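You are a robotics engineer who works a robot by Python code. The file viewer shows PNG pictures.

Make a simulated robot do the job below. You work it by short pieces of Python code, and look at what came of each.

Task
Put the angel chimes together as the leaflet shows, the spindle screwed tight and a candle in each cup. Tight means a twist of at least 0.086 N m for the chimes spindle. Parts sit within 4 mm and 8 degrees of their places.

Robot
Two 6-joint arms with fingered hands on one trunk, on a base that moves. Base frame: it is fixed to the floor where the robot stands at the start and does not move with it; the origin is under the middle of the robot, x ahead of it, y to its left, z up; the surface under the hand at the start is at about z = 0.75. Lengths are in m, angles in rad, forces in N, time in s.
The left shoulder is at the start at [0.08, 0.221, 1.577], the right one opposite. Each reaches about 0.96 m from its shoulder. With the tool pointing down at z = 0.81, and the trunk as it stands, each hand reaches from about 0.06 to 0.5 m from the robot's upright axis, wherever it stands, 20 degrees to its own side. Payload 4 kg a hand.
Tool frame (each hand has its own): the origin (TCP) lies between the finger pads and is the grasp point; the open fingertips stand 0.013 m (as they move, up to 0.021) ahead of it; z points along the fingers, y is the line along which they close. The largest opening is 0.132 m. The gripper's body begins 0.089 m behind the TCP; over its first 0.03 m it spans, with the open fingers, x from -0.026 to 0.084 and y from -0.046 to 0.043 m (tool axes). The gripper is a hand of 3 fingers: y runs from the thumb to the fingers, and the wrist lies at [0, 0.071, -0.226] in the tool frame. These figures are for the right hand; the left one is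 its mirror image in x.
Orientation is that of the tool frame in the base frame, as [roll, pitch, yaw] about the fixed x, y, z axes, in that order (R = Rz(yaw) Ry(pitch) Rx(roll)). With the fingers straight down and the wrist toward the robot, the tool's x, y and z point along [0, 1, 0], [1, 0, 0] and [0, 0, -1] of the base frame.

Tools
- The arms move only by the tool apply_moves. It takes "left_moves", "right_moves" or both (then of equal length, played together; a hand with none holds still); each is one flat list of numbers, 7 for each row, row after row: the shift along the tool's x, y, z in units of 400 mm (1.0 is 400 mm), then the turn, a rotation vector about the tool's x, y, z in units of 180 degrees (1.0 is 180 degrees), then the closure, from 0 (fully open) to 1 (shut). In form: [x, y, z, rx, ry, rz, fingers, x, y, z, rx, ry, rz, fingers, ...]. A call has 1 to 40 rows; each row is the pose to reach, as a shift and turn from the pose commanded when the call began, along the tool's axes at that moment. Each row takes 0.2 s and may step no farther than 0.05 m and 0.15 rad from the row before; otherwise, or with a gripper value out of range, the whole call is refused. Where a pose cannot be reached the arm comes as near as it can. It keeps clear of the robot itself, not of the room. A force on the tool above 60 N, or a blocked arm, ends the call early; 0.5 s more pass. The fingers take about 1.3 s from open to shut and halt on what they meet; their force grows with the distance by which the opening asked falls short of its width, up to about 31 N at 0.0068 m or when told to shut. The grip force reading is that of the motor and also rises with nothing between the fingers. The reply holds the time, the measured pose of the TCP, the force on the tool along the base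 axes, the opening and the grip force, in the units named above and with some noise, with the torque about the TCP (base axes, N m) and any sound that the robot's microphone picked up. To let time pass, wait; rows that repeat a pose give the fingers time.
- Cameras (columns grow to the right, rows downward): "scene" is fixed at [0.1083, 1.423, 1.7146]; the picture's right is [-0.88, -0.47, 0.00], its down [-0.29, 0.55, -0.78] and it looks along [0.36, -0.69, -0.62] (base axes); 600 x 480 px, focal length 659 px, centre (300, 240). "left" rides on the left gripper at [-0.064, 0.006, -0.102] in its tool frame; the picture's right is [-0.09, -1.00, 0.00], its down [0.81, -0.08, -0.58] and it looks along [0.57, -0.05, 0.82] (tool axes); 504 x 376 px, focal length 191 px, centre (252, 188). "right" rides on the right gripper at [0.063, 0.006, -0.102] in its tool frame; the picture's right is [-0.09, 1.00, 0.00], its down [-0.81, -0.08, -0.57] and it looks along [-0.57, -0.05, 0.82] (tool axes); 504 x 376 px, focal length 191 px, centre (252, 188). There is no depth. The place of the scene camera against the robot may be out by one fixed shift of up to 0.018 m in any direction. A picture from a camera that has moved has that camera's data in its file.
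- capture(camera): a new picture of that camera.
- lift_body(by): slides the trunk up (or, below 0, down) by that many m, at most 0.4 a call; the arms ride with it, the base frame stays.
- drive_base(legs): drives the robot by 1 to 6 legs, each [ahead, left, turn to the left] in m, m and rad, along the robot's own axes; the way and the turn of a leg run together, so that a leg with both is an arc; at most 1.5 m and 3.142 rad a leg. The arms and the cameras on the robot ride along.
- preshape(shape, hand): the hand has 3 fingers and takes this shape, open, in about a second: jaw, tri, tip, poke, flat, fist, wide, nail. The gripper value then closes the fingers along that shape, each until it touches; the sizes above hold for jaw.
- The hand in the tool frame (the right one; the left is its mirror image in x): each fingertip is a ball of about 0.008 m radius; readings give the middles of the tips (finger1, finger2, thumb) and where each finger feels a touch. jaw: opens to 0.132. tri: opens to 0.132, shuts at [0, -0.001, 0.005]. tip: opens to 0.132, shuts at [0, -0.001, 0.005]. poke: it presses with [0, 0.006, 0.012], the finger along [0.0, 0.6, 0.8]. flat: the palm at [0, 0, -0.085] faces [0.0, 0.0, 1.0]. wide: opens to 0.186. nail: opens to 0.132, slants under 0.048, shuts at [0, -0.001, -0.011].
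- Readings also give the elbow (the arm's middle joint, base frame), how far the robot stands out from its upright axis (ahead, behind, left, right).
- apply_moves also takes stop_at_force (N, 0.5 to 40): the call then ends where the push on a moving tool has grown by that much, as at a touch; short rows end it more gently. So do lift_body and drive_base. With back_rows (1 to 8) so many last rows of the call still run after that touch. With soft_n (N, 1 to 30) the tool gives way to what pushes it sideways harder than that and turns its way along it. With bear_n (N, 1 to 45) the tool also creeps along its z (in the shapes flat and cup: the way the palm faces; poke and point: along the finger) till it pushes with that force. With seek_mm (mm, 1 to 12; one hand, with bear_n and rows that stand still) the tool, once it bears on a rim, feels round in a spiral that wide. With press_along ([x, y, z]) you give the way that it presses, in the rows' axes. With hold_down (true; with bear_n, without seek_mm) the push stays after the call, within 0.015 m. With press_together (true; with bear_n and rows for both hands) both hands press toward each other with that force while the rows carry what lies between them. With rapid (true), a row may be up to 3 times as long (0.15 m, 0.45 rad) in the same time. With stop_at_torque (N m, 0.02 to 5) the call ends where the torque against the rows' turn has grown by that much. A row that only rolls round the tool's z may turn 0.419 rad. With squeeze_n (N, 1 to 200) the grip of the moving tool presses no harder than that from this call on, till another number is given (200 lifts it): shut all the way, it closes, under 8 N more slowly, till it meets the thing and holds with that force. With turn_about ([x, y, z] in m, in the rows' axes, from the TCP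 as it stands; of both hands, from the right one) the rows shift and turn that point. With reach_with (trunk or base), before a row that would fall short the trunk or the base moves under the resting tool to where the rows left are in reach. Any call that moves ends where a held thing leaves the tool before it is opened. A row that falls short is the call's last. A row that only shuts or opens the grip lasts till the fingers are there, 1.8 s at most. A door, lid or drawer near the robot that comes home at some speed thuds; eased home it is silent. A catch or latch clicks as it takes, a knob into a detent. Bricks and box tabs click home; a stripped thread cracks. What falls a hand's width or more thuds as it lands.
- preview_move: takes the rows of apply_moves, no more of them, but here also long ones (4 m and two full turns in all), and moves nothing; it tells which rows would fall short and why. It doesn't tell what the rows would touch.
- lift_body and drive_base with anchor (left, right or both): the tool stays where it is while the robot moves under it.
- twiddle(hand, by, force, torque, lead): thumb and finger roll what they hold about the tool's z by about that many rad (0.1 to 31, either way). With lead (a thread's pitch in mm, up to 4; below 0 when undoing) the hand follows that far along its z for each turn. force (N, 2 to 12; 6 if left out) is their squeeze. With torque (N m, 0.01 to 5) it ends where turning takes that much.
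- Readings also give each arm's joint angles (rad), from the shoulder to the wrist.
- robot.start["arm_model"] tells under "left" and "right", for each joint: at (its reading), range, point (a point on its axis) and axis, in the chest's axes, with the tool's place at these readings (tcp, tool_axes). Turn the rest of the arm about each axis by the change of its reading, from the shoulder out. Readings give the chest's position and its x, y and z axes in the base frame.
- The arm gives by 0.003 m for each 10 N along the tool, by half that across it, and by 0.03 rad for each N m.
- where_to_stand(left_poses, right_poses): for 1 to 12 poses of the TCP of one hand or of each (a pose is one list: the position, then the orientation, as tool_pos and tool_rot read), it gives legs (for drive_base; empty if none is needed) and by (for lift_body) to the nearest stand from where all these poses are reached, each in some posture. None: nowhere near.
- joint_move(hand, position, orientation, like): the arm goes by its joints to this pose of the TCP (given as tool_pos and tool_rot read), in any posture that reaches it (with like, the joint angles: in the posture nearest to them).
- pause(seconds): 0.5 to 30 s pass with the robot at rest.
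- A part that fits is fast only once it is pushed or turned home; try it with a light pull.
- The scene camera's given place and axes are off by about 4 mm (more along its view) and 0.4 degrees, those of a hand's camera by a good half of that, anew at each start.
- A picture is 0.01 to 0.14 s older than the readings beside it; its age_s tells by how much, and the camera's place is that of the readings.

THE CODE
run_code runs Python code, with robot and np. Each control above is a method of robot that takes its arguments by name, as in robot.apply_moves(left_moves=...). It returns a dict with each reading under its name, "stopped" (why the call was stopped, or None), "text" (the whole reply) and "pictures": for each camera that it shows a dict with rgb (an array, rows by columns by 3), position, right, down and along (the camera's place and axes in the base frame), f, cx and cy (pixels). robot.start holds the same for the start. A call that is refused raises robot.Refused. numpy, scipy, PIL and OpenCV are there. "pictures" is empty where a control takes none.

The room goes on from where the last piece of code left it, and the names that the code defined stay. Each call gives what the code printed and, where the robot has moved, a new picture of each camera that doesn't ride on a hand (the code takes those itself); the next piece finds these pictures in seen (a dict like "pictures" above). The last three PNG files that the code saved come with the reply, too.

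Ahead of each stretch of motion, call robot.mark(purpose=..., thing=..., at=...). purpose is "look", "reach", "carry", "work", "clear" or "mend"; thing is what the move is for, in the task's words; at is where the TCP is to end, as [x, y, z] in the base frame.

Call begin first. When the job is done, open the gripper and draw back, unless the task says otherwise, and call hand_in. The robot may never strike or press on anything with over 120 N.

Request:
begin()

```text
The code runs in /workdir/runs/start0.
time: 0.0
left_tool_pos: [0.4422, 0.5941, 0.9879]
left_tool_rot: [-3.14, 0.002, 1.57]
left_ft_force: [-0.2, 0.0, -0.5]
left_moment: [-0.01, -0.02, -0.02]
left_finger_gap: 0.1316
left_gripper_force: 0.0
left_shape: jaw
left_fingertips: [[-0.0123, 0.0743, 0.0053], [0.0119, 0.0736, 0.0046], [0.0002, -0.0751, 0.0041]]
left_joint angles: [0.712, 0.553, 0.0, 0.944, -0.483, -2.014, -0.806]
left_elbow: [0.2532, 0.3697, 1.2754]
right_tool_pos: [0.5779, -0.006, 0.9893]
right_tool_rot: [-3.14, 0.002, 1.57]
right_ft_force: [-0.3, -0.3, 0.4]
right_moment: [-0.01, -0.03, -0.02]
right_finger_gap: 0.1318
right_gripper_force: 0.1
right_shape: jaw
right_fingertips: [[0.0129, 0.0738, 0.0045], [-0.0122, 0.0744, 0.0051], [-0.0008, -0.0755, 0.004]]
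right_joint angles: [-0.363, 0.723, 0.0, 0.648, 0.257, -2.021, 0.396]
right_elbow: [0.3373, -0.1227, 1.3216]
trunk travel left (down, up): [-0.83, 0.01]
robot x, y, heading: [0.0003, 0.0023, 0.001]
stands out: [0.712, 0.29, 0.65, 0.311]
chest position: [0.0042, 0.0031, 1.5781]
chest axes: [[1.0, 0.0, -0.003], [0.0, 1.0, -0.0016], [0.003, 0.0016, 1.0]]
at 0 s; pictures: scene
```

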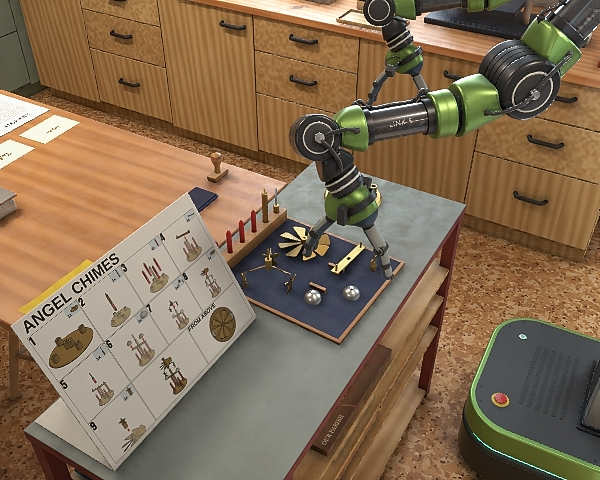

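```python
from PIL import Image
import json
print(robot.start.keys())
print(robot.start['arm_model'])
def save(p,name,s=2):
    im=Image.fromarray(np.asarray(p['rgb']).astype(np.uint8))
    im=im.resize((int(im.width*s),int(im.height*s)),Image.LANCZOS); im.save(name)
P={}
for c in ['scene','left','right']:
    r=robot.capture(camera=c)
    p=r['pictures'][c]; P[c]=p
    print(c,{k:v for k,v in p.items() if k!='rgb'})
    save(p,c+'0.png',2.5)
print(r['text'])
```

```text
dict_keys(['stopped', 'text', 'time', 'left_tool_pos', 'left_tool_rot', 'left_ft_force', 'left_moment', 'left_finger_gap', 'left_gripper_force', 'left_shape', 'left_fingertips', 'left_joint angles', 'left_elbow', 'right_tool_pos', 'right_tool_rot', 'right_ft_force', 'right_moment', 'right_finger_gap', 'right_gripper_force', 'right_shape', 'right_fingertips', 'right_joint angles', 'right_elbow', 'trunk travel left (down, up)', 'robot x, y, heading', 'stands out', 'chest position', 'chest axes', 'pictures', 'arm_model'])
{'left': {'at': [0.71262, 0.55379, 0.0, 0.94457, -0.48293, -2.01341, -0.80582], 'range': [[-1.8675, 1.8675], [-1.15192, 2.16421], [0.0, 0.0], [0.03491, 2.56563], [-2.86234, 2.86234], [-2.00713, 2.00713], [-3.00197, 3.00197]], 'point': [[0.0749, 0.2181, 0.1043], [0.0752, 0.2183, 0.0007], [0.1202, 0.2571, -0.0948], [0.2497, 0.3688, -0.2975], [0.3304, 0.4385, -0.3429], [0.5059, 0.5901, -0.359], [0.4612, 0.5902, -0.4128]], 'axis': [[-0.003, -0.0016, 1.0], [0.6538, -0.7566, 0.0008], [0.0, 0.0, 0.0], [0.6538, -0.7566, 0.0008], [-0.7549, -0.6522, 0.0691], [0.555, -0.6914, -0.4626], [0.6391, -0.0015, 0.7691]], 'slides': [False, False, False, False, False, False, False], 'tcp': [0.4363, 0.5906, -0.5849], 'tool_axes': [[-0.0003, 1.0, 0.0022], [1.0, 0.0003, 0.0048], [0.0048, 0.0022, -1.0]]}, 'right':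 {'at': [-0.3625, 0.72239, 0.0, 0.64822, 0.25569, -2.02092, 0.39602], 'range': [[-1.8675, 1.8675], [-1.15192, 2.16421], [0.0, 0.0], [0.03491, 2.56563], [-2.86234, 2.86234], [-2.00713, 2.00713], [-3.00197, 3.00197]], 'point': [[0.0749, -0.2235, 0.1036], [0.0752, -0.2234, 0.0], [0.145, -0.1969, -0.0841], [0.3344, -0.125, -0.2553], [0.4278, -0.0895, -0.3139], [0.6411, -0.0086, -0.3594], [0.5963, -0.0085, -0.4132]], 'axis': [[0.003, 0.0016, -1.0], [0.3546, -0.935, -0.0004], [0.0, 0.0, 0.0], [0.3546, -0.935, -0.0004], [0.9169, 0.3478, -0.1955], [0.2968, -0.9221, -0.2485], [-0.639, 0.0016, -0.7692]], 'slides': [False, False, False, False, False, False, False], 'tcp': [0.5715, -0.0081, -0.5853], 'tool_axes': [[-0.0001, 1.0, 0.0022], [1.0, 0.0001, 0.0049], [0.0049, 0.0022, -1.0]]}}
scene {'position': array([0.1083, 1.423 , 1.7146]), 'right': array([-0.8847, -0.4662,  0.    ]), 'down': array([-0.2903,  0.5509, -0.7824]), 'along': array([ 0.3648, -0.6922, -0.6227]), 'f': 659.4, 'cx': 300.0, 'cy': 240.0, 'age_s': 0.121}
left {'position': array([0.4473, 0.5302, 1.0903]), 'right': array([-0.9957, -0.0928,  0.0021]), 'down': array([-0.0748,  0.8149,  0.5748]), 'along': array([-0.055 ,  0.5721, -0.8183]), 'f': 191.0, 'cx': 252.0, 'cy': 188.0, 'age_s': 0.108}
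right {'position': array([0.5821, 0.0613, 1.0898]), 'right': array([ 9.956e-01, -9.340e-02, -3.000e-04]), 'down': array([-0.0762, -0.8145,  0.5751]), 'along': array([-0.054 , -0.5725, -0.8181]), 'f': 191.0, 'cx': 252.0, 'cy': 188.0, 'age_s': 0.087}
taken
at 0 s; pictures: scene0.png, left0.png, right0.png
```

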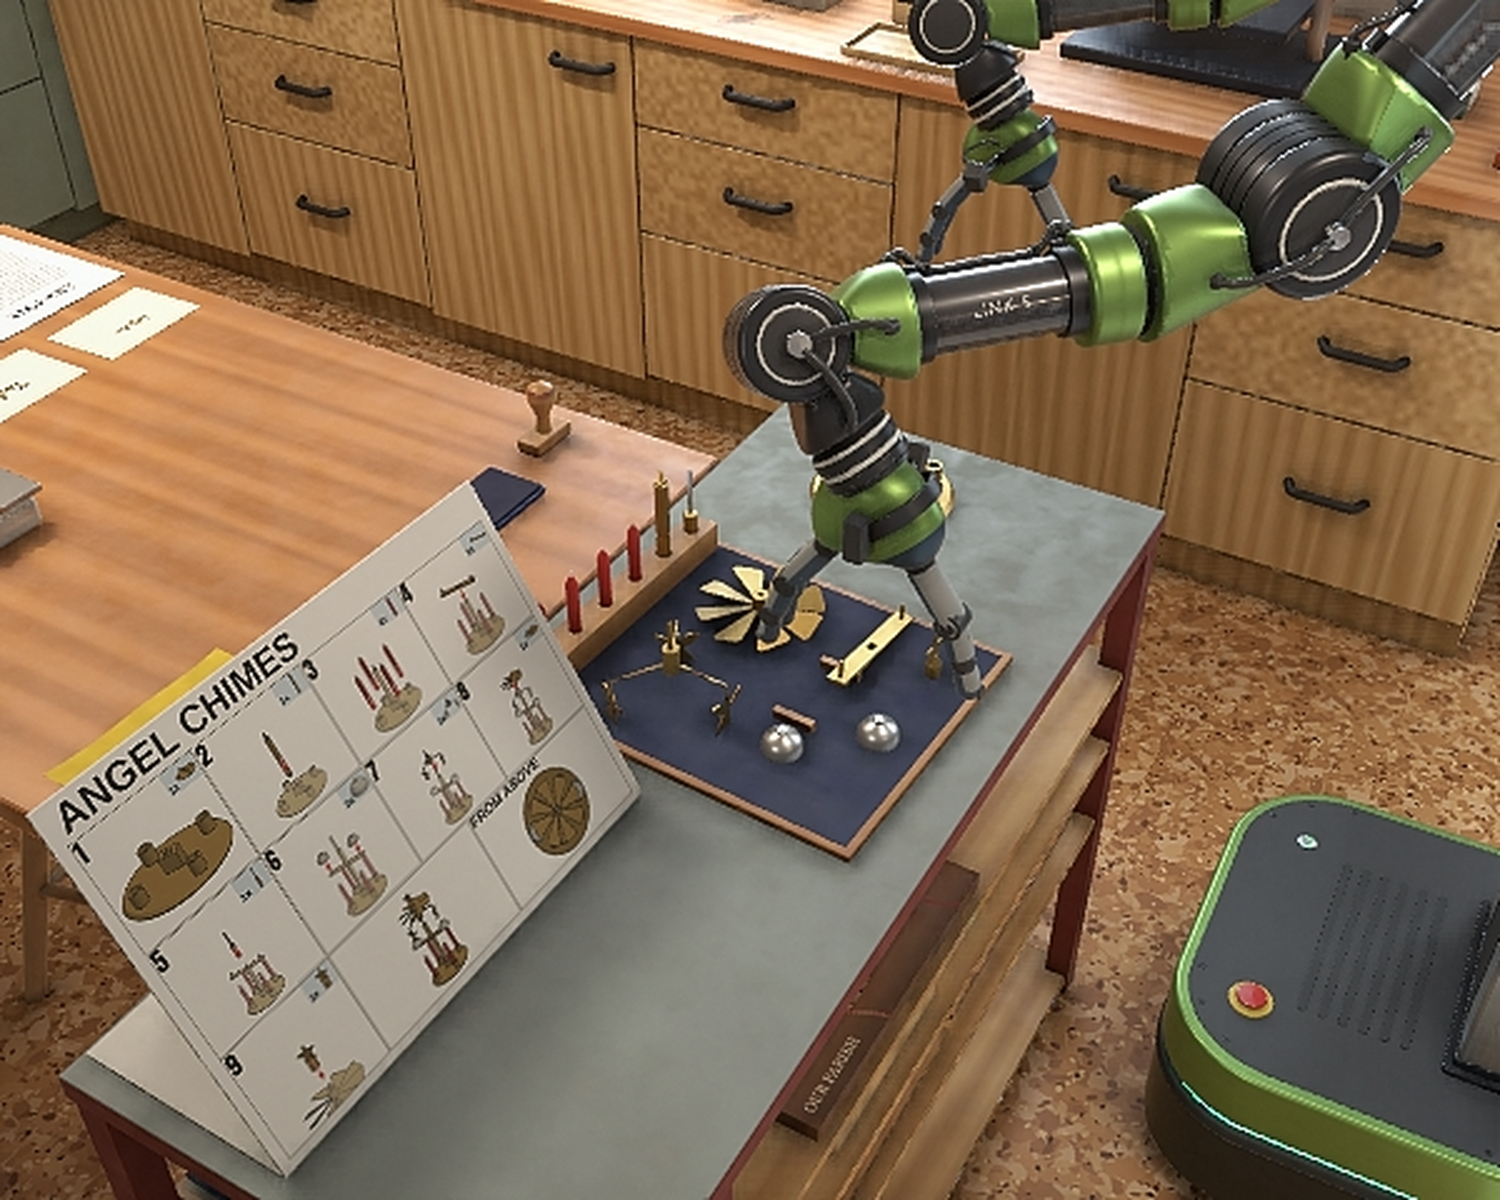

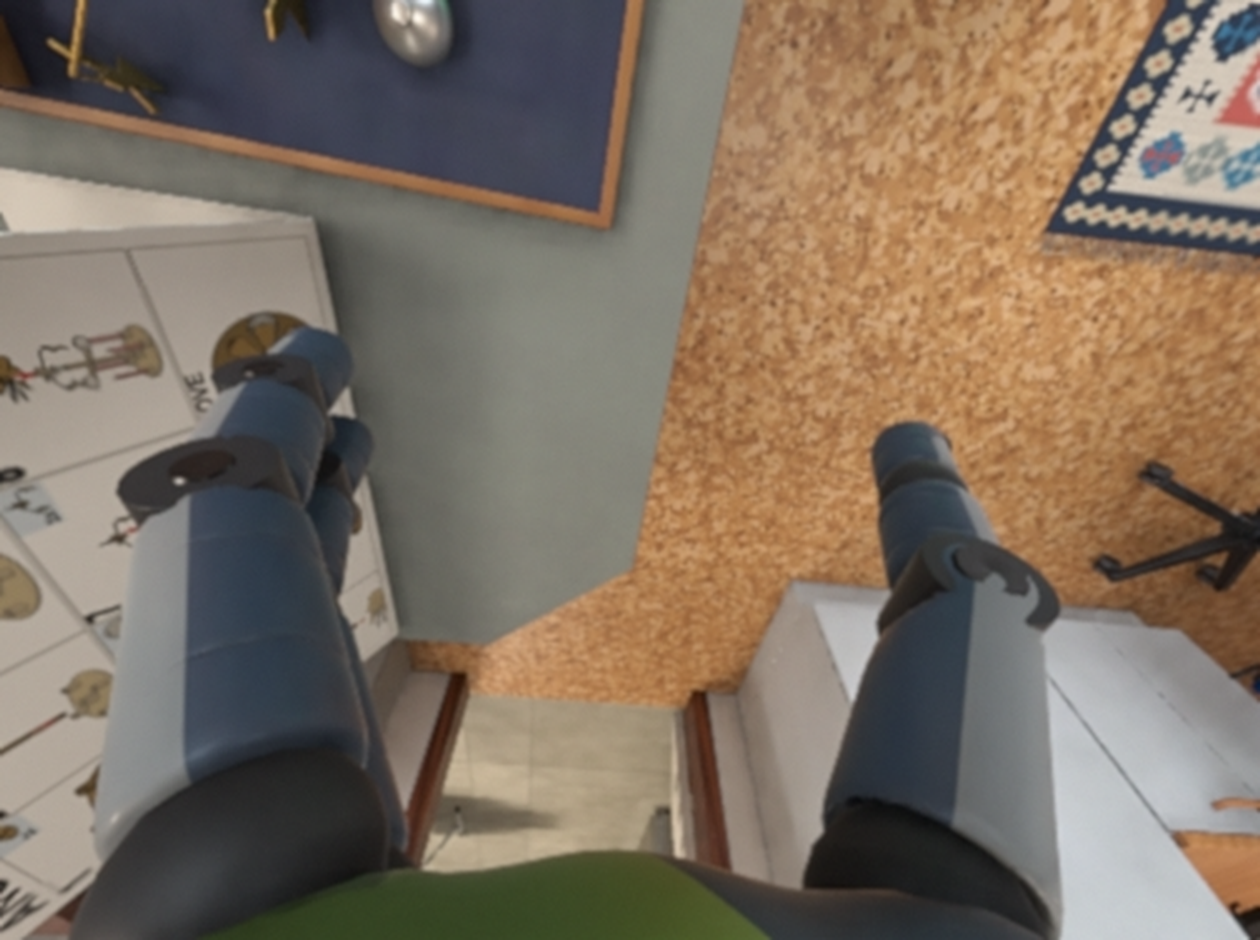

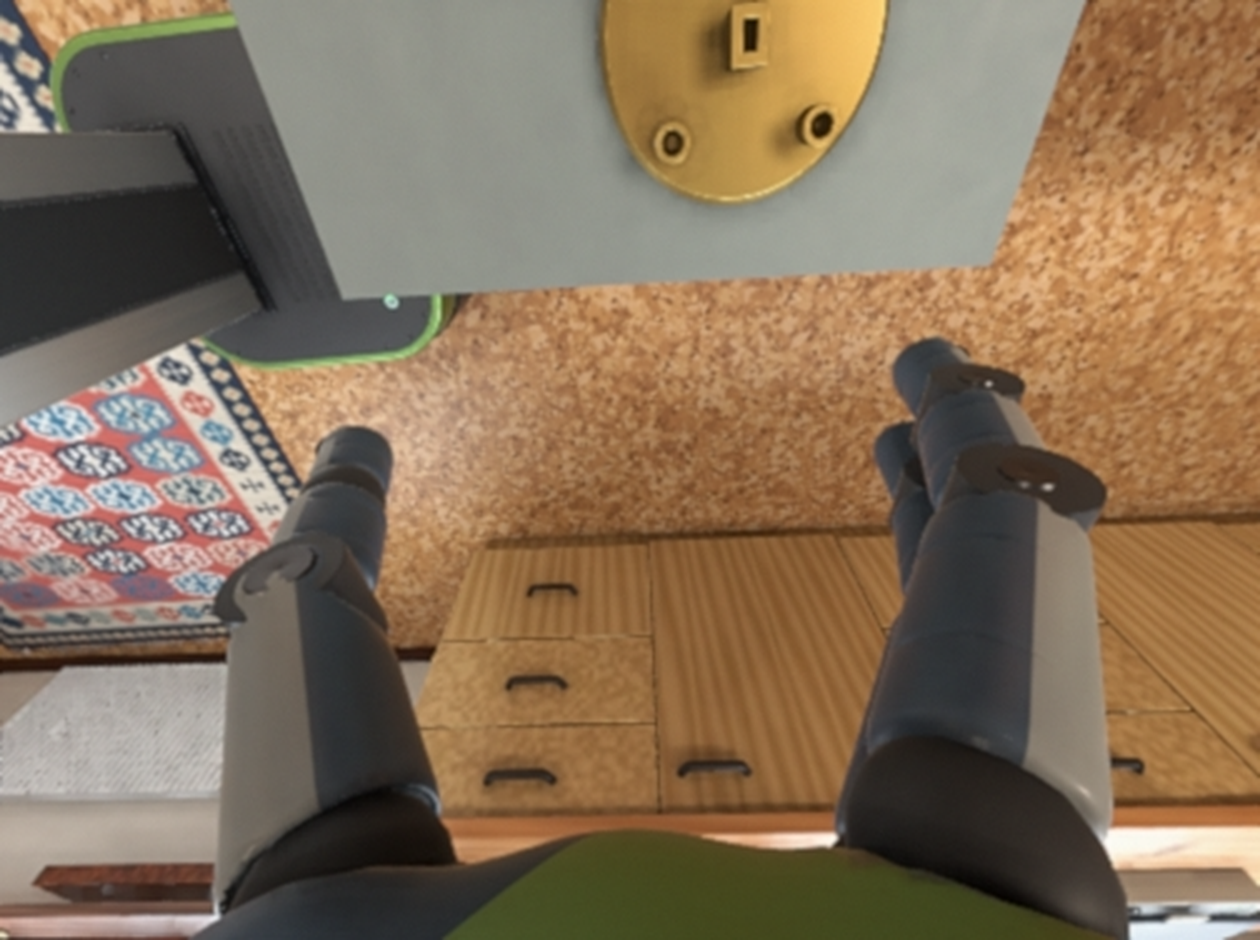

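```python
import cv2
def grab(c,n=1):
    ps=[robot.capture(camera=c)['pictures'][c] for _ in range(n)]
    p=dict(ps[0]); p['rgb']=np.mean([np.asarray(q['rgb']).astype(float) for q in ps],0)
    return p
def crop(p,box,name,s=6,grid=None):
    a=np.clip(np.asarray(p['rgb']),0,255).astype(np.uint8)
    x0,y0,x1,y1=box
    im=cv2.resize(a[y0:y1,x0:x1],None,fx=s,fy=s,interpolation=cv2.INTER_CUBIC)
    if grid:
        for x in range((x0//grid+1)*grid,x1,grid):
            X=int((x-x0+0.5)*s); cv2.line(im,(X,0),(X,10),(255,255,0),1); cv2.putText(im,str(x),(X-12,22),0,0.4,(255,255,0),1)
        for y in range((y0//grid+1)*grid,y1,grid):
            Y=int((y-y0+0.5)*s); cv2.line(im,(0,Y),(10,Y),(255,255,0),1); cv2.putText(im,str(y),(12,Y+4),0,0.4,(255,255,0),1)
    Image.fromarray(im).save(name)
S0=grab('scene',8)
crop(S0,(0,180,270,480),'a.png',5)
crop(S0,(200,170,420,350),'b.png',7,10)
```

```text
at 0 s; pictures: a.png, b.png
```

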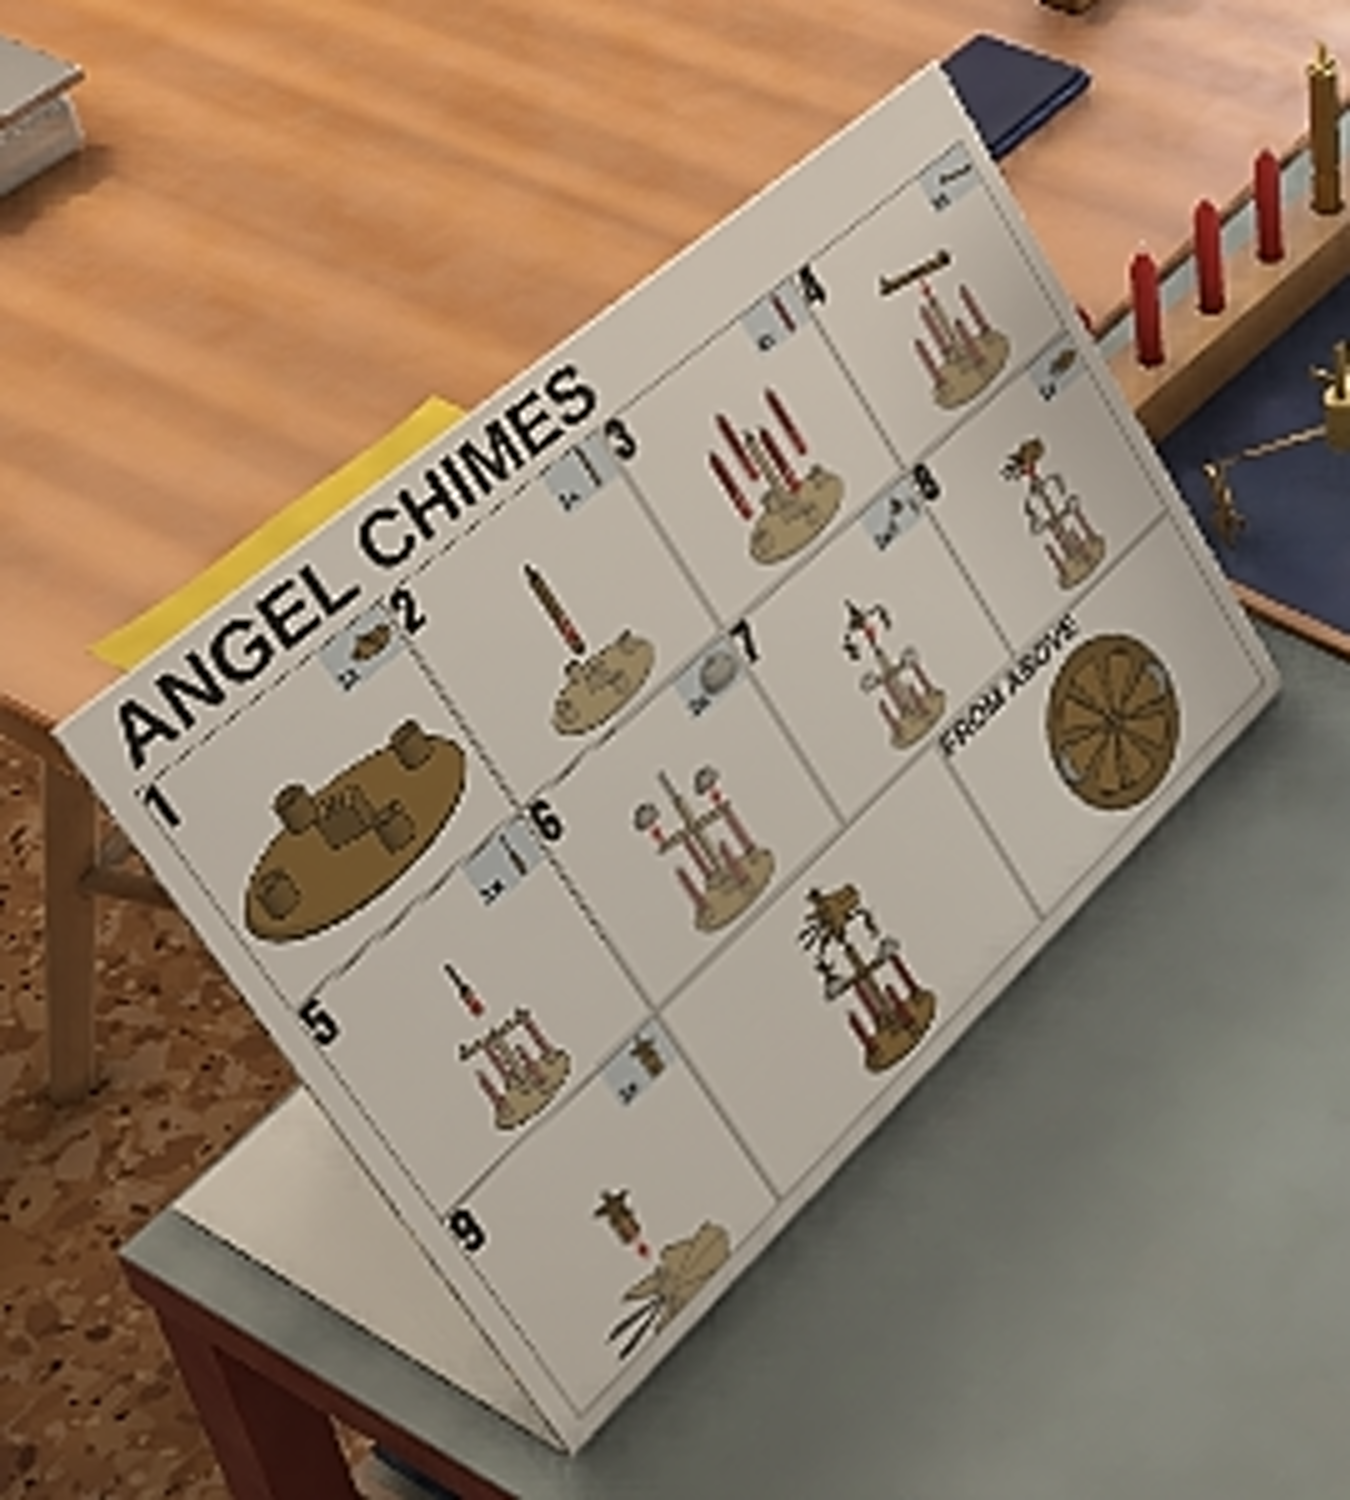

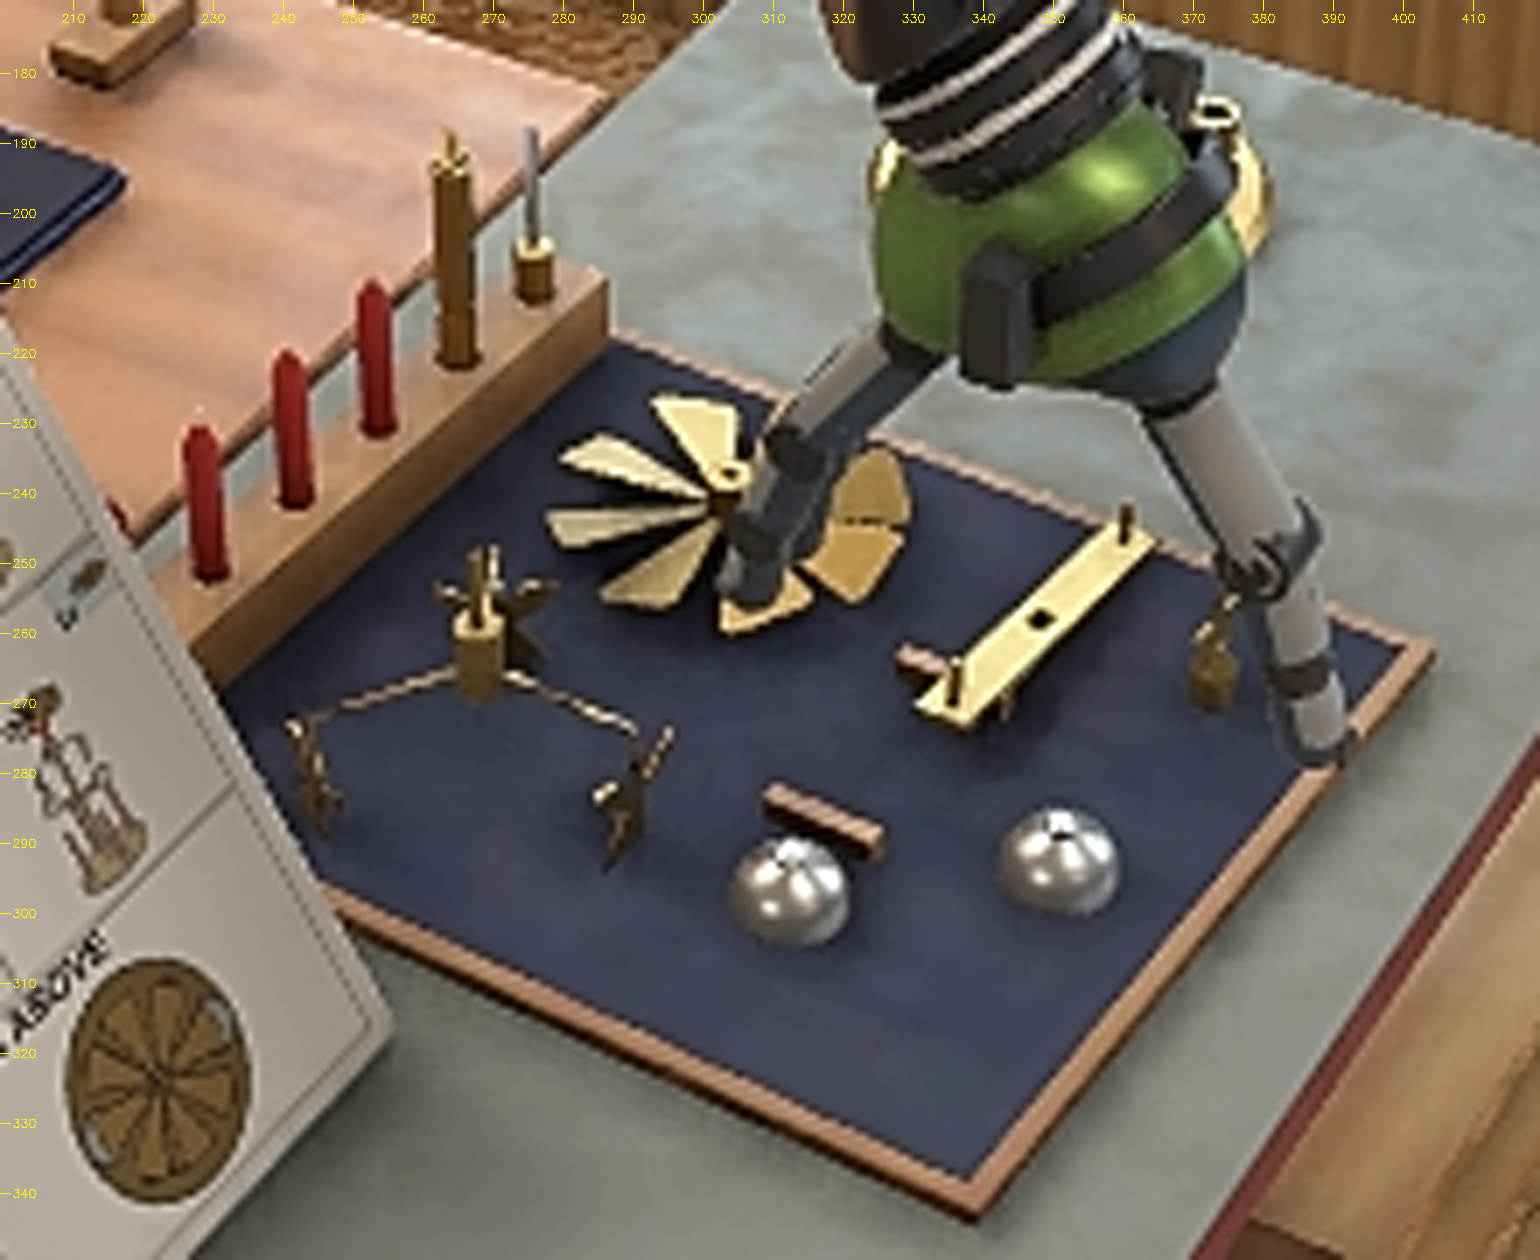

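```python
from scipy.spatial.transform import Rotation as Ro
np.set_printoptions(precision=4,suppress=True,linewidth=160)
def ray(p,u,v):
    d=np.array(p['along'])+np.array(p['right'])*(u-p['cx'])/p['f']+np.array(p['down'])*(v-p['cy'])/p['f']
    return np.array(p['position'],float),d/np.linalg.norm(d)
def onz(p,u,v,z):
    o,d=ray(p,u,v); return o+d*(z-o[2])/d[2]
def proj(p,X):
    X=np.asarray(X,float)-np.array(p['position'])
    zz=X@np.array(p['along'])
    return np.stack([p['cx']+p['f']*(X@np.array(p['right']))/zz,p['cy']+p['f']*(X@np.array(p['down']))/zz],-1)
def tri(obs):
    A=np.zeros((3,3));b=np.zeros(3)
    for p,u,v in obs:
        o,d=ray(p,u,v);M=np.eye(3)-np.outer(d,d);A+=M;b+=M@o
    X=np.linalg.solve(A,b)
    return X,[np.round(proj(p,X)-[u,v],1).tolist() for p,u,v in obs]
src=np.float32([[55/5,180+735/5],[940/5,180+62/5],[1280/5,180+685/5],[570/5,180+1452/5]])
W,H=1600,1300
M=cv2.getPerspectiveTransform(src,np.float32([[0,0],[W,0],[W,H],[0,H]]))
Image.fromarray(cv2.warpPerspective(np.clip(S0['rgb']*1.25,0,255).astype(np.uint8),M,(W,H),flags=cv2.INTER_CUBIC)).save('a.png')
for n,(u,v,z) in dict(trayFL=(339,343,.75),trayFR=(404.5,263,.76),bell1=(312.5,297,.76),bell2=(351,293,.76),bar=(348,258,.77),top=(372.5,270,.755),fan=(303,243,.77),carrier=(268,268,.80),c1=(229.5,252,.78),c2=(242,241.5,.78),c3=(253.5,231,.78),post=(265,221,.78),spin=(276,212,.78),leaf1=(256,317,.75),leaf2=(114,470,.75),tabFR=(466,205,.75)).items():
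    print(n,onz(S0,u,v,z))
R0=grab('right',6);L0=grab('left',6)
for n,(u,v,z) in dict(slot=(300,14,.775),cupA=(268.5,57,.775),cupB=(328,50,.775),rim=(290,80,.755),c1=(137,119,.75),c2=(397,106,.75)).items():
    print(n,onz(R0,u,v,z))
print('trayFL',onz(L0,244,91,.76), tri([(L0,243.5,91),(S0,339,341.5)]))
print(tri([(R0,137,119),(S0,466,205)]))
crop(R0,(220,0,380,100),'b.png',8,10)
crop(L0,(0,0,260,376),'c.png',4,20)
```

```text
trayFL [0.4542 0.6024 0.75  ]
trayFR [0.4233 0.3261 0.76  ]
bell1 [0.5549 0.5194 0.76  ]
bell2 [0.4885 0.4706 0.76  ]
bar [0.5373 0.3801 0.77  ]
top [0.479  0.3758 0.755 ]
fan [0.6505 0.3795 0.77  ]
carrier [0.6596 0.522  0.8   ]
c1 [0.7746 0.4952 0.78  ]
c2 [0.7697 0.4503 0.78  ]
c3 [0.7667 0.4047 0.78  ]
post [0.7625 0.3589 0.78  ]
spin [0.7573 0.3153 0.78  ]
leaf1 [0.635  0.6169 0.75  ]
leaf2 [0.6609 1.0261 0.75  ]
tabFR [0.3697 0.0308 0.75  ]
slot [0.6444 0.0956 0.775 ]
cupA [0.604  0.0556 0.775 ]
cupB [0.6835 0.0559 0.775 ]
rim [0.6369 0.0231 0.755 ]
c1 [ 0.3747 -0.0123  0.75  ]
c2 [ 0.8164 -0.0324  0.75  ]
trayFL [0.4546 0.5784 0.76  ] (array([0.459 , 0.5835, 0.733 ]), [[-1.8, 0.5], [1.5, 0.2]])
(array([ 0.3706, -0.0115,  0.7285]), [[3.5, -3.5], [3.1, -1.7]])
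at 0 s; pictures: a.png, b.png, c.png
```

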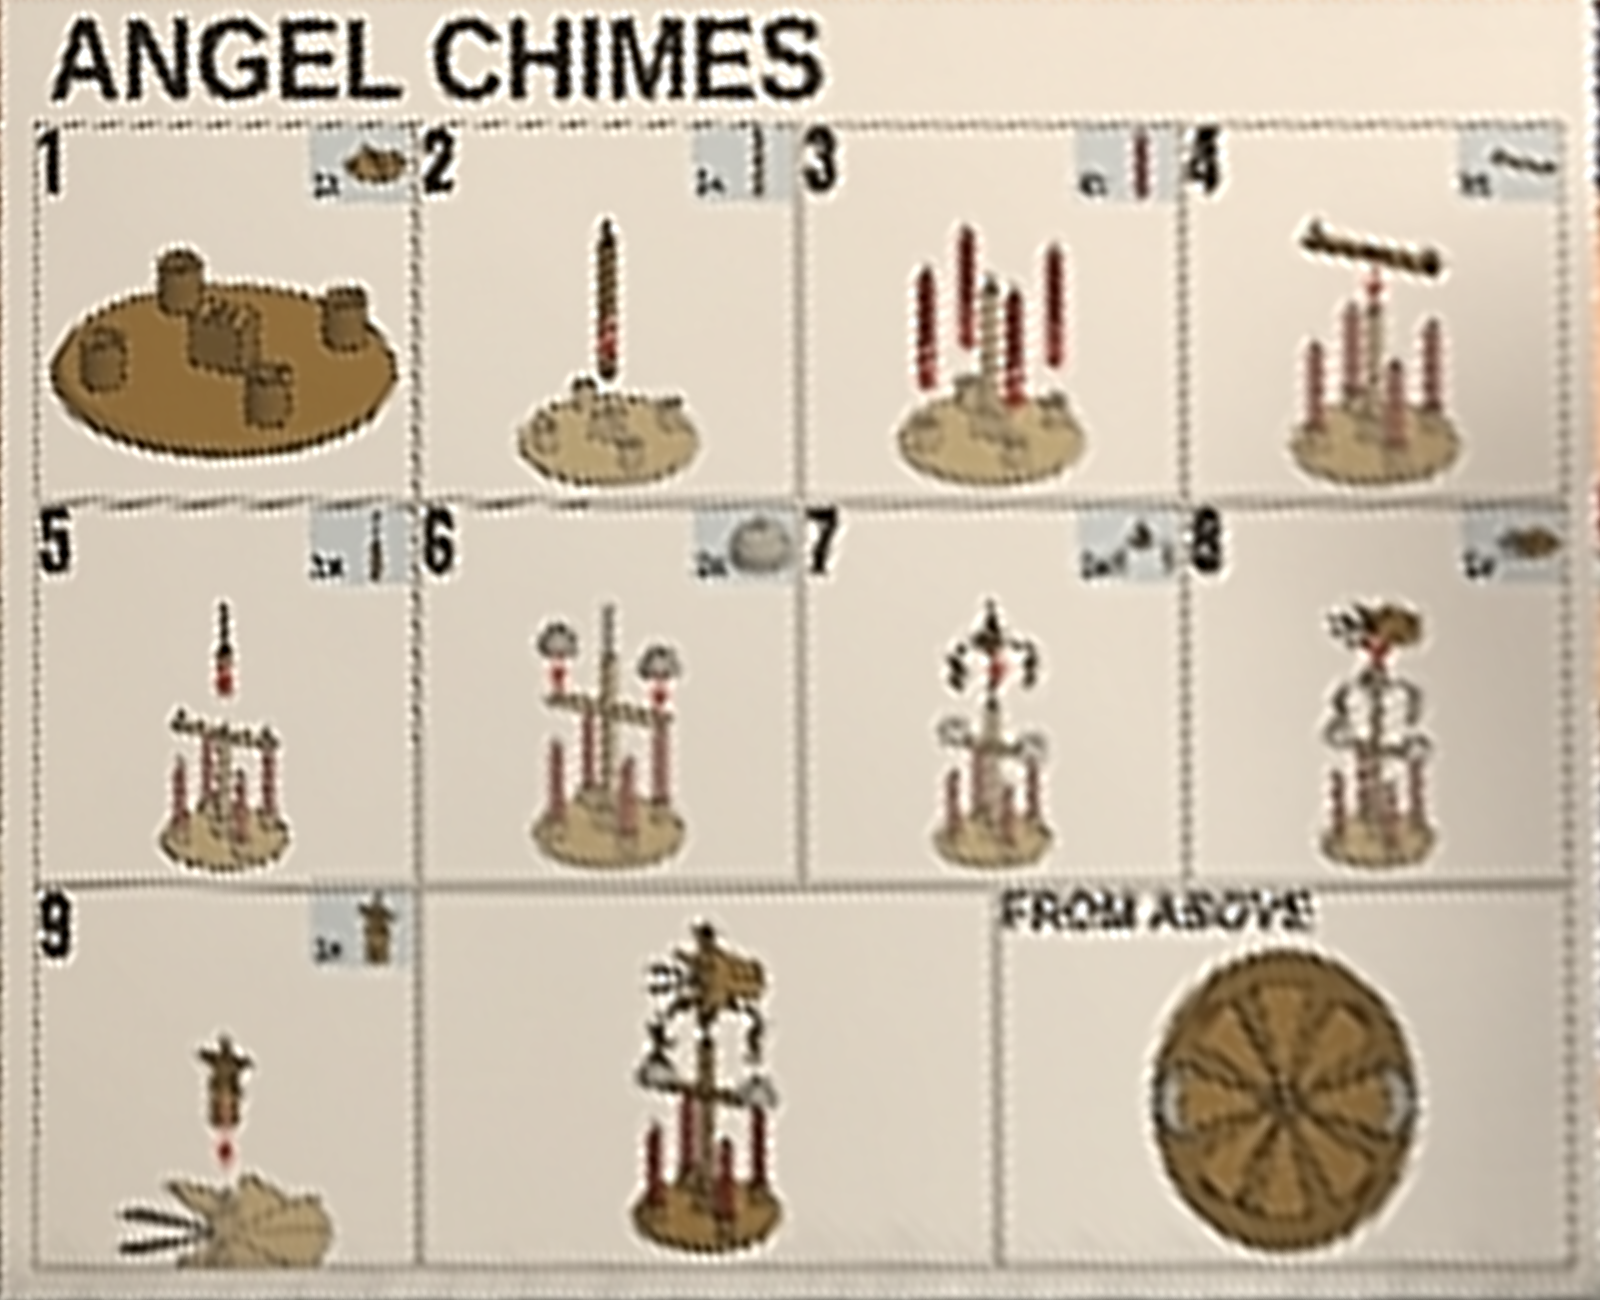

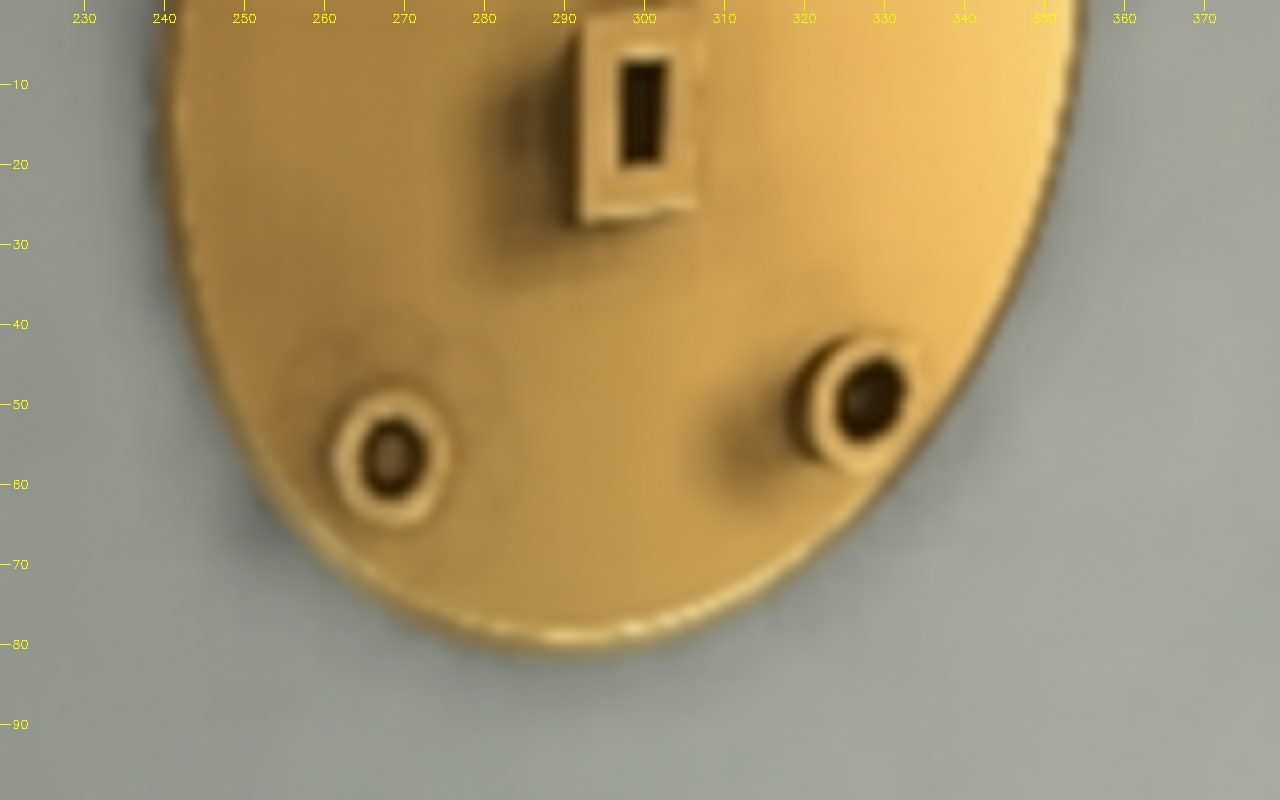

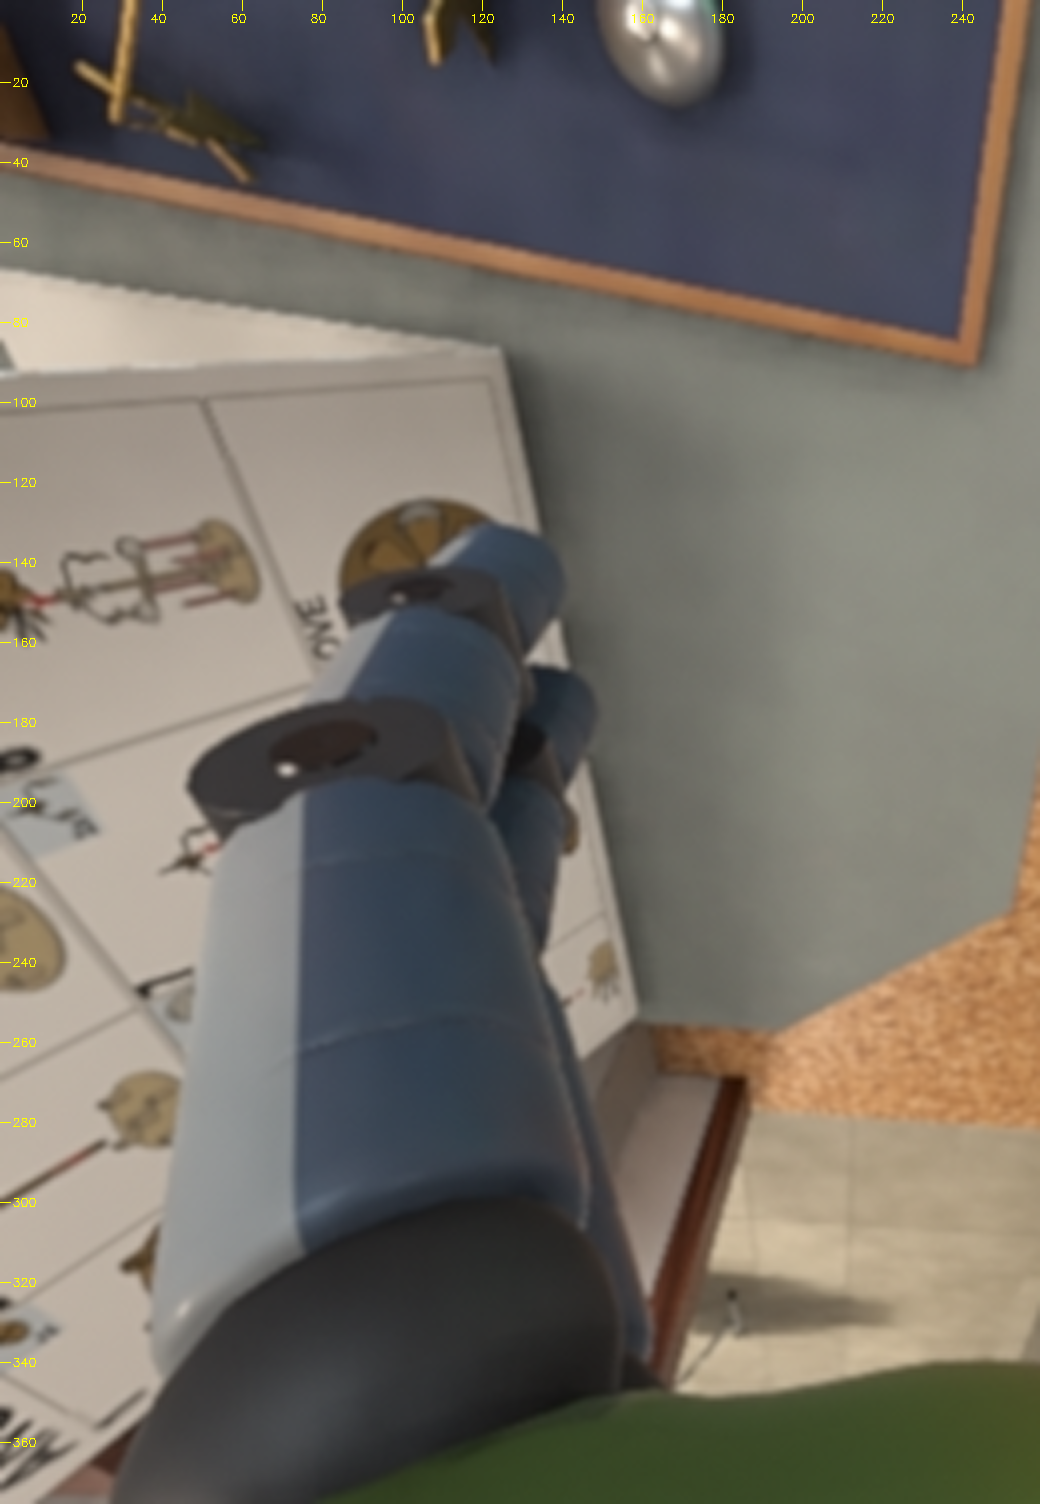

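```python
from scipy.optimize import least_squares
AM=robot.start['arm_model']
def fk(h,q,full=False):
    m=AM[h];R=np.eye(3);t=np.zeros(3);pts=[]
    for i in range(7):
        a=np.array(m['axis'][i]);pt=np.array(m['point'][i])
        pts.append(R@pt+t)
        if np.linalg.norm(a)<.5: continue
        Ri=Ro.from_rotvec(a/np.linalg.norm(a)*(q[i]-m['at'][i])).as_matrix()
        t=t+R@(pt-Ri@pt);R=R@Ri
    out=(R@np.array(m['tcp'])+t,R@np.array(m['tool_axes']).T)
    return out+(np.array(pts),) if full else out
def Rdown(yaw): return Ro.from_euler('xyz',[np.pi,0,np.radians(yaw)]).as_matrix()
IDX=[0,1,3,4,5,6]
def ik(h,p,R,chest,q0,head=0):
    rg=np.array(AM[h]['range'])[IDX]
    Rz=Ro.from_euler('z',-head).as_matrix()
    pl=Rz@(np.array(p)-chest);Rl=Rz@R
    def f(x):
        q=np.zeros(7);q[IDX]=x;a,b=fk(h,q)
        return np.r_[a-pl,0.2*Ro.from_matrix(b@Rl.T).as_rotvec()]
    x0=np.clip(np.array(q0)[IDX],rg[:,0]+1e-3,rg[:,1]-1e-3)
    s=least_squares(f,x0,bounds=(rg[:,0],rg[:,1]),max_nfev=40)
    q=np.zeros(7);q[IDX]=s.x
    return q,np.linalg.norm(s.fun),np.min(np.minimum(s.x-rg[:,0],rg[:,1]-s.x))
tg=dict(post=(.76,.34,.85),c4=(.78,.52,.83),top=(.48,.355,.78),bell=(.49,.45,.77),base=(.644,.096,.83),hi=(.644,.096,1.05))
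for cx,cy,cz in [(0.05,0.0,1.33),(0.05,0.1,1.33),(0.05,0.1,1.23)]:
  print('chest',cx,cy,cz)
  for yaw in [90,45,0,-45,-90,-135,180,135]:
    row=[]
    for n,p in tg.items():
        best=None
        for q0 in [AM['left']['at'],[0.2,0.5,0,1,0,-1,2.5],[0.2,0.5,0,1,0,-1,-2.5],[.2,.5,0,1,1,-1,1.5],[.2,.5,0,1,-1,-1,-1.5]]:
            q,e,mg=ik('left',p,Rdown(yaw),np.array([cx,cy,cz]),q0)
            if best is None or e<best[1]-1e-4: best=(q,e,mg)
            if e<1e-4: break
        row.append('%s %s'%(n,('ok%.2f'%best[2]) if best[1]<1e-3 else 'X%.3f'%best[1]))
    print(yaw,row)
```

```text
chest 0.05 0.0 1.33
90 ['post X0.025', 'c4 X0.073', 'top X0.086', 'bell X0.065', 'base X0.036', 'hi X0.199']
45 ['post X0.009', 'c4 X0.051', 'top X0.023', 'bell ok0.06', 'base X0.041', 'hi X0.172']
0 ['post ok0.44', 'c4 X0.018', 'top ok0.35', 'bell ok0.52', 'base ok0.04', 'hi X0.076']
-45 ['post ok0.56', 'c4 ok0.40', 'top ok0.39', 'bell ok0.14', 'base ok0.47', 'hi ok0.03']
-90 ['post ok0.09', 'c4 ok0.48', 'top ok0.33', 'bell ok0.55', 'base ok0.13', 'hi ok0.03']
-135 ['post ok0.63', 'c4 X0.021', 'top ok0.38', 'bell ok0.31', 'base ok0.47', 'hi ok0.16']
180 ['post ok0.31', 'c4 X0.054', 'top X0.017', 'bell X0.027', 'base ok0.29', 'hi X0.023']
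135 ['post X0.019', 'c4 X0.074', 'top X0.084', 'bell X0.083', 'base X0.027', 'hi X0.115']
chest 0.05 0.1 1.33
90 ['post X0.019', 'c4 X0.053', 'top X0.094', 'bell X0.082', 'base X0.020', 'hi X0.179']
45 ['post X0.007', 'c4 X0.033', 'top X0.051', 'bell X0.020', 'base X0.020', 'hi X0.182']
0 ['post ok0.34', 'c4 ok0.18', 'top ok0.18', 'bell ok0.36', 'base ok0.01', 'hi X0.088']
-45 ['post ok0.70', 'c4 ok0.50', 'top ok0.54', 'bell ok0.42', 'base ok0.41', 'hi ok0.01']
-90 ['post X0.016', 'c4 ok0.26', 'top ok0.00', 'bell ok0.31', 'base ok0.33', 'hi ok0.17']
-135 ['post ok0.68', 'c4 ok0.52', 'top ok0.54', 'bell ok0.42', 'base ok0.30', 'hi ok0.15']
180 ['post ok0.31', 'c4 X0.026', 'top ok0.05', 'bell X0.010', 'base ok0.43', 'hi ok0.02']
135 ['post X0.009', 'c4 X0.050', 'top X0.067', 'bell X0.078', 'base ok0.03', 'hi X0.084']
chest 0.05 0.1 1.23
90 ['post X0.015', 'c4 X0.034', 'top X0.138', 'bell X0.128', 'base X0.053', 'hi X0.208']
45 ['post X0.010', 'c4 X0.014', 'top X0.092', 'bell X0.062', 'base X0.054', 'hi X0.211']
0 ['post ok0.14', 'c4 ok0.44', 'top X0.008', 'bell ok0.14', 'base X0.046', 'hi X0.111']
-45 ['post ok0.49', 'c4 ok0.40', 'top ok0.32', 'bell ok0.31', 'base ok0.22', 'hi X0.029']
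-90 ['post X0.020', 'c4 ok0.19', 'top X0.005', 'bell ok0.22', 'base ok0.25', 'hi ok0.05']
-135 ['post ok0.46', 'c4 ok0.51', 'top ok0.29', 'bell ok0.19', 'base ok0.22', 'hi ok0.05']
180 ['post ok0.11', 'c4 X0.006', 'top X0.031', 'bell X0.052', 'base ok0.23', 'hi X0.027']
135 ['post X0.008', 'c4 X0.031', 'top X0.110', 'bell X0.123', 'base X0.042', 'hi X0.107']
at 0 s; pictures: none, as the robot has not moved
```

```python
crop(S0,(440,190,480,230),'a.png',16,5)
crop(S0,(290,215,410,320),'b.png',12,5)
crop(R0,(60,80,200,160),'c.png',8,10)
st=robot.start
def pose(r,h): return np.array(r[h+'_tool_pos']),Ro.from_euler('xyz',r[h+'_tool_rot']).as_matrix()
for h in ['left','right']:
    p,R=pose(st,h)
    for t in st[h+'_fingertips']: print(h,proj(S0,p+R@np.array(t)), proj(L0 if h=='left' else R0,p+R@np.array(t)))
    c=L0 if h=='left' else R0
    print(R.T@(c['position']-p),R.T@c['right'],R.T@c['down'],R.T@c['along'])
```

```text
left [317.2649 234.9116] [128.0704 145.8315]
left [311.5002 242.1753] [138.7194 180.5021]
left [392.3993 263.5193] [361.8107 183.7216]
[-0.0641  0.005  -0.1023] [-0.0936 -0.9956 -0.0003] [ 0.8137 -0.0764 -0.5763] [ 0.5737 -0.0542  0.8172]
right [372.4672  91.8873] [377.2919 151.9567]
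right [376.1495  88.0777] [367.192  186.0293]
right [432.0441 102.2861] [143.6691 190.1833]
[ 0.0671  0.004  -0.1006] [-0.0926  0.9957 -0.0011] [-0.8157 -0.0765 -0.5733] [-0.5709 -0.0522  0.8193]
at 0 s; pictures: a.png, b.png, c.png
```

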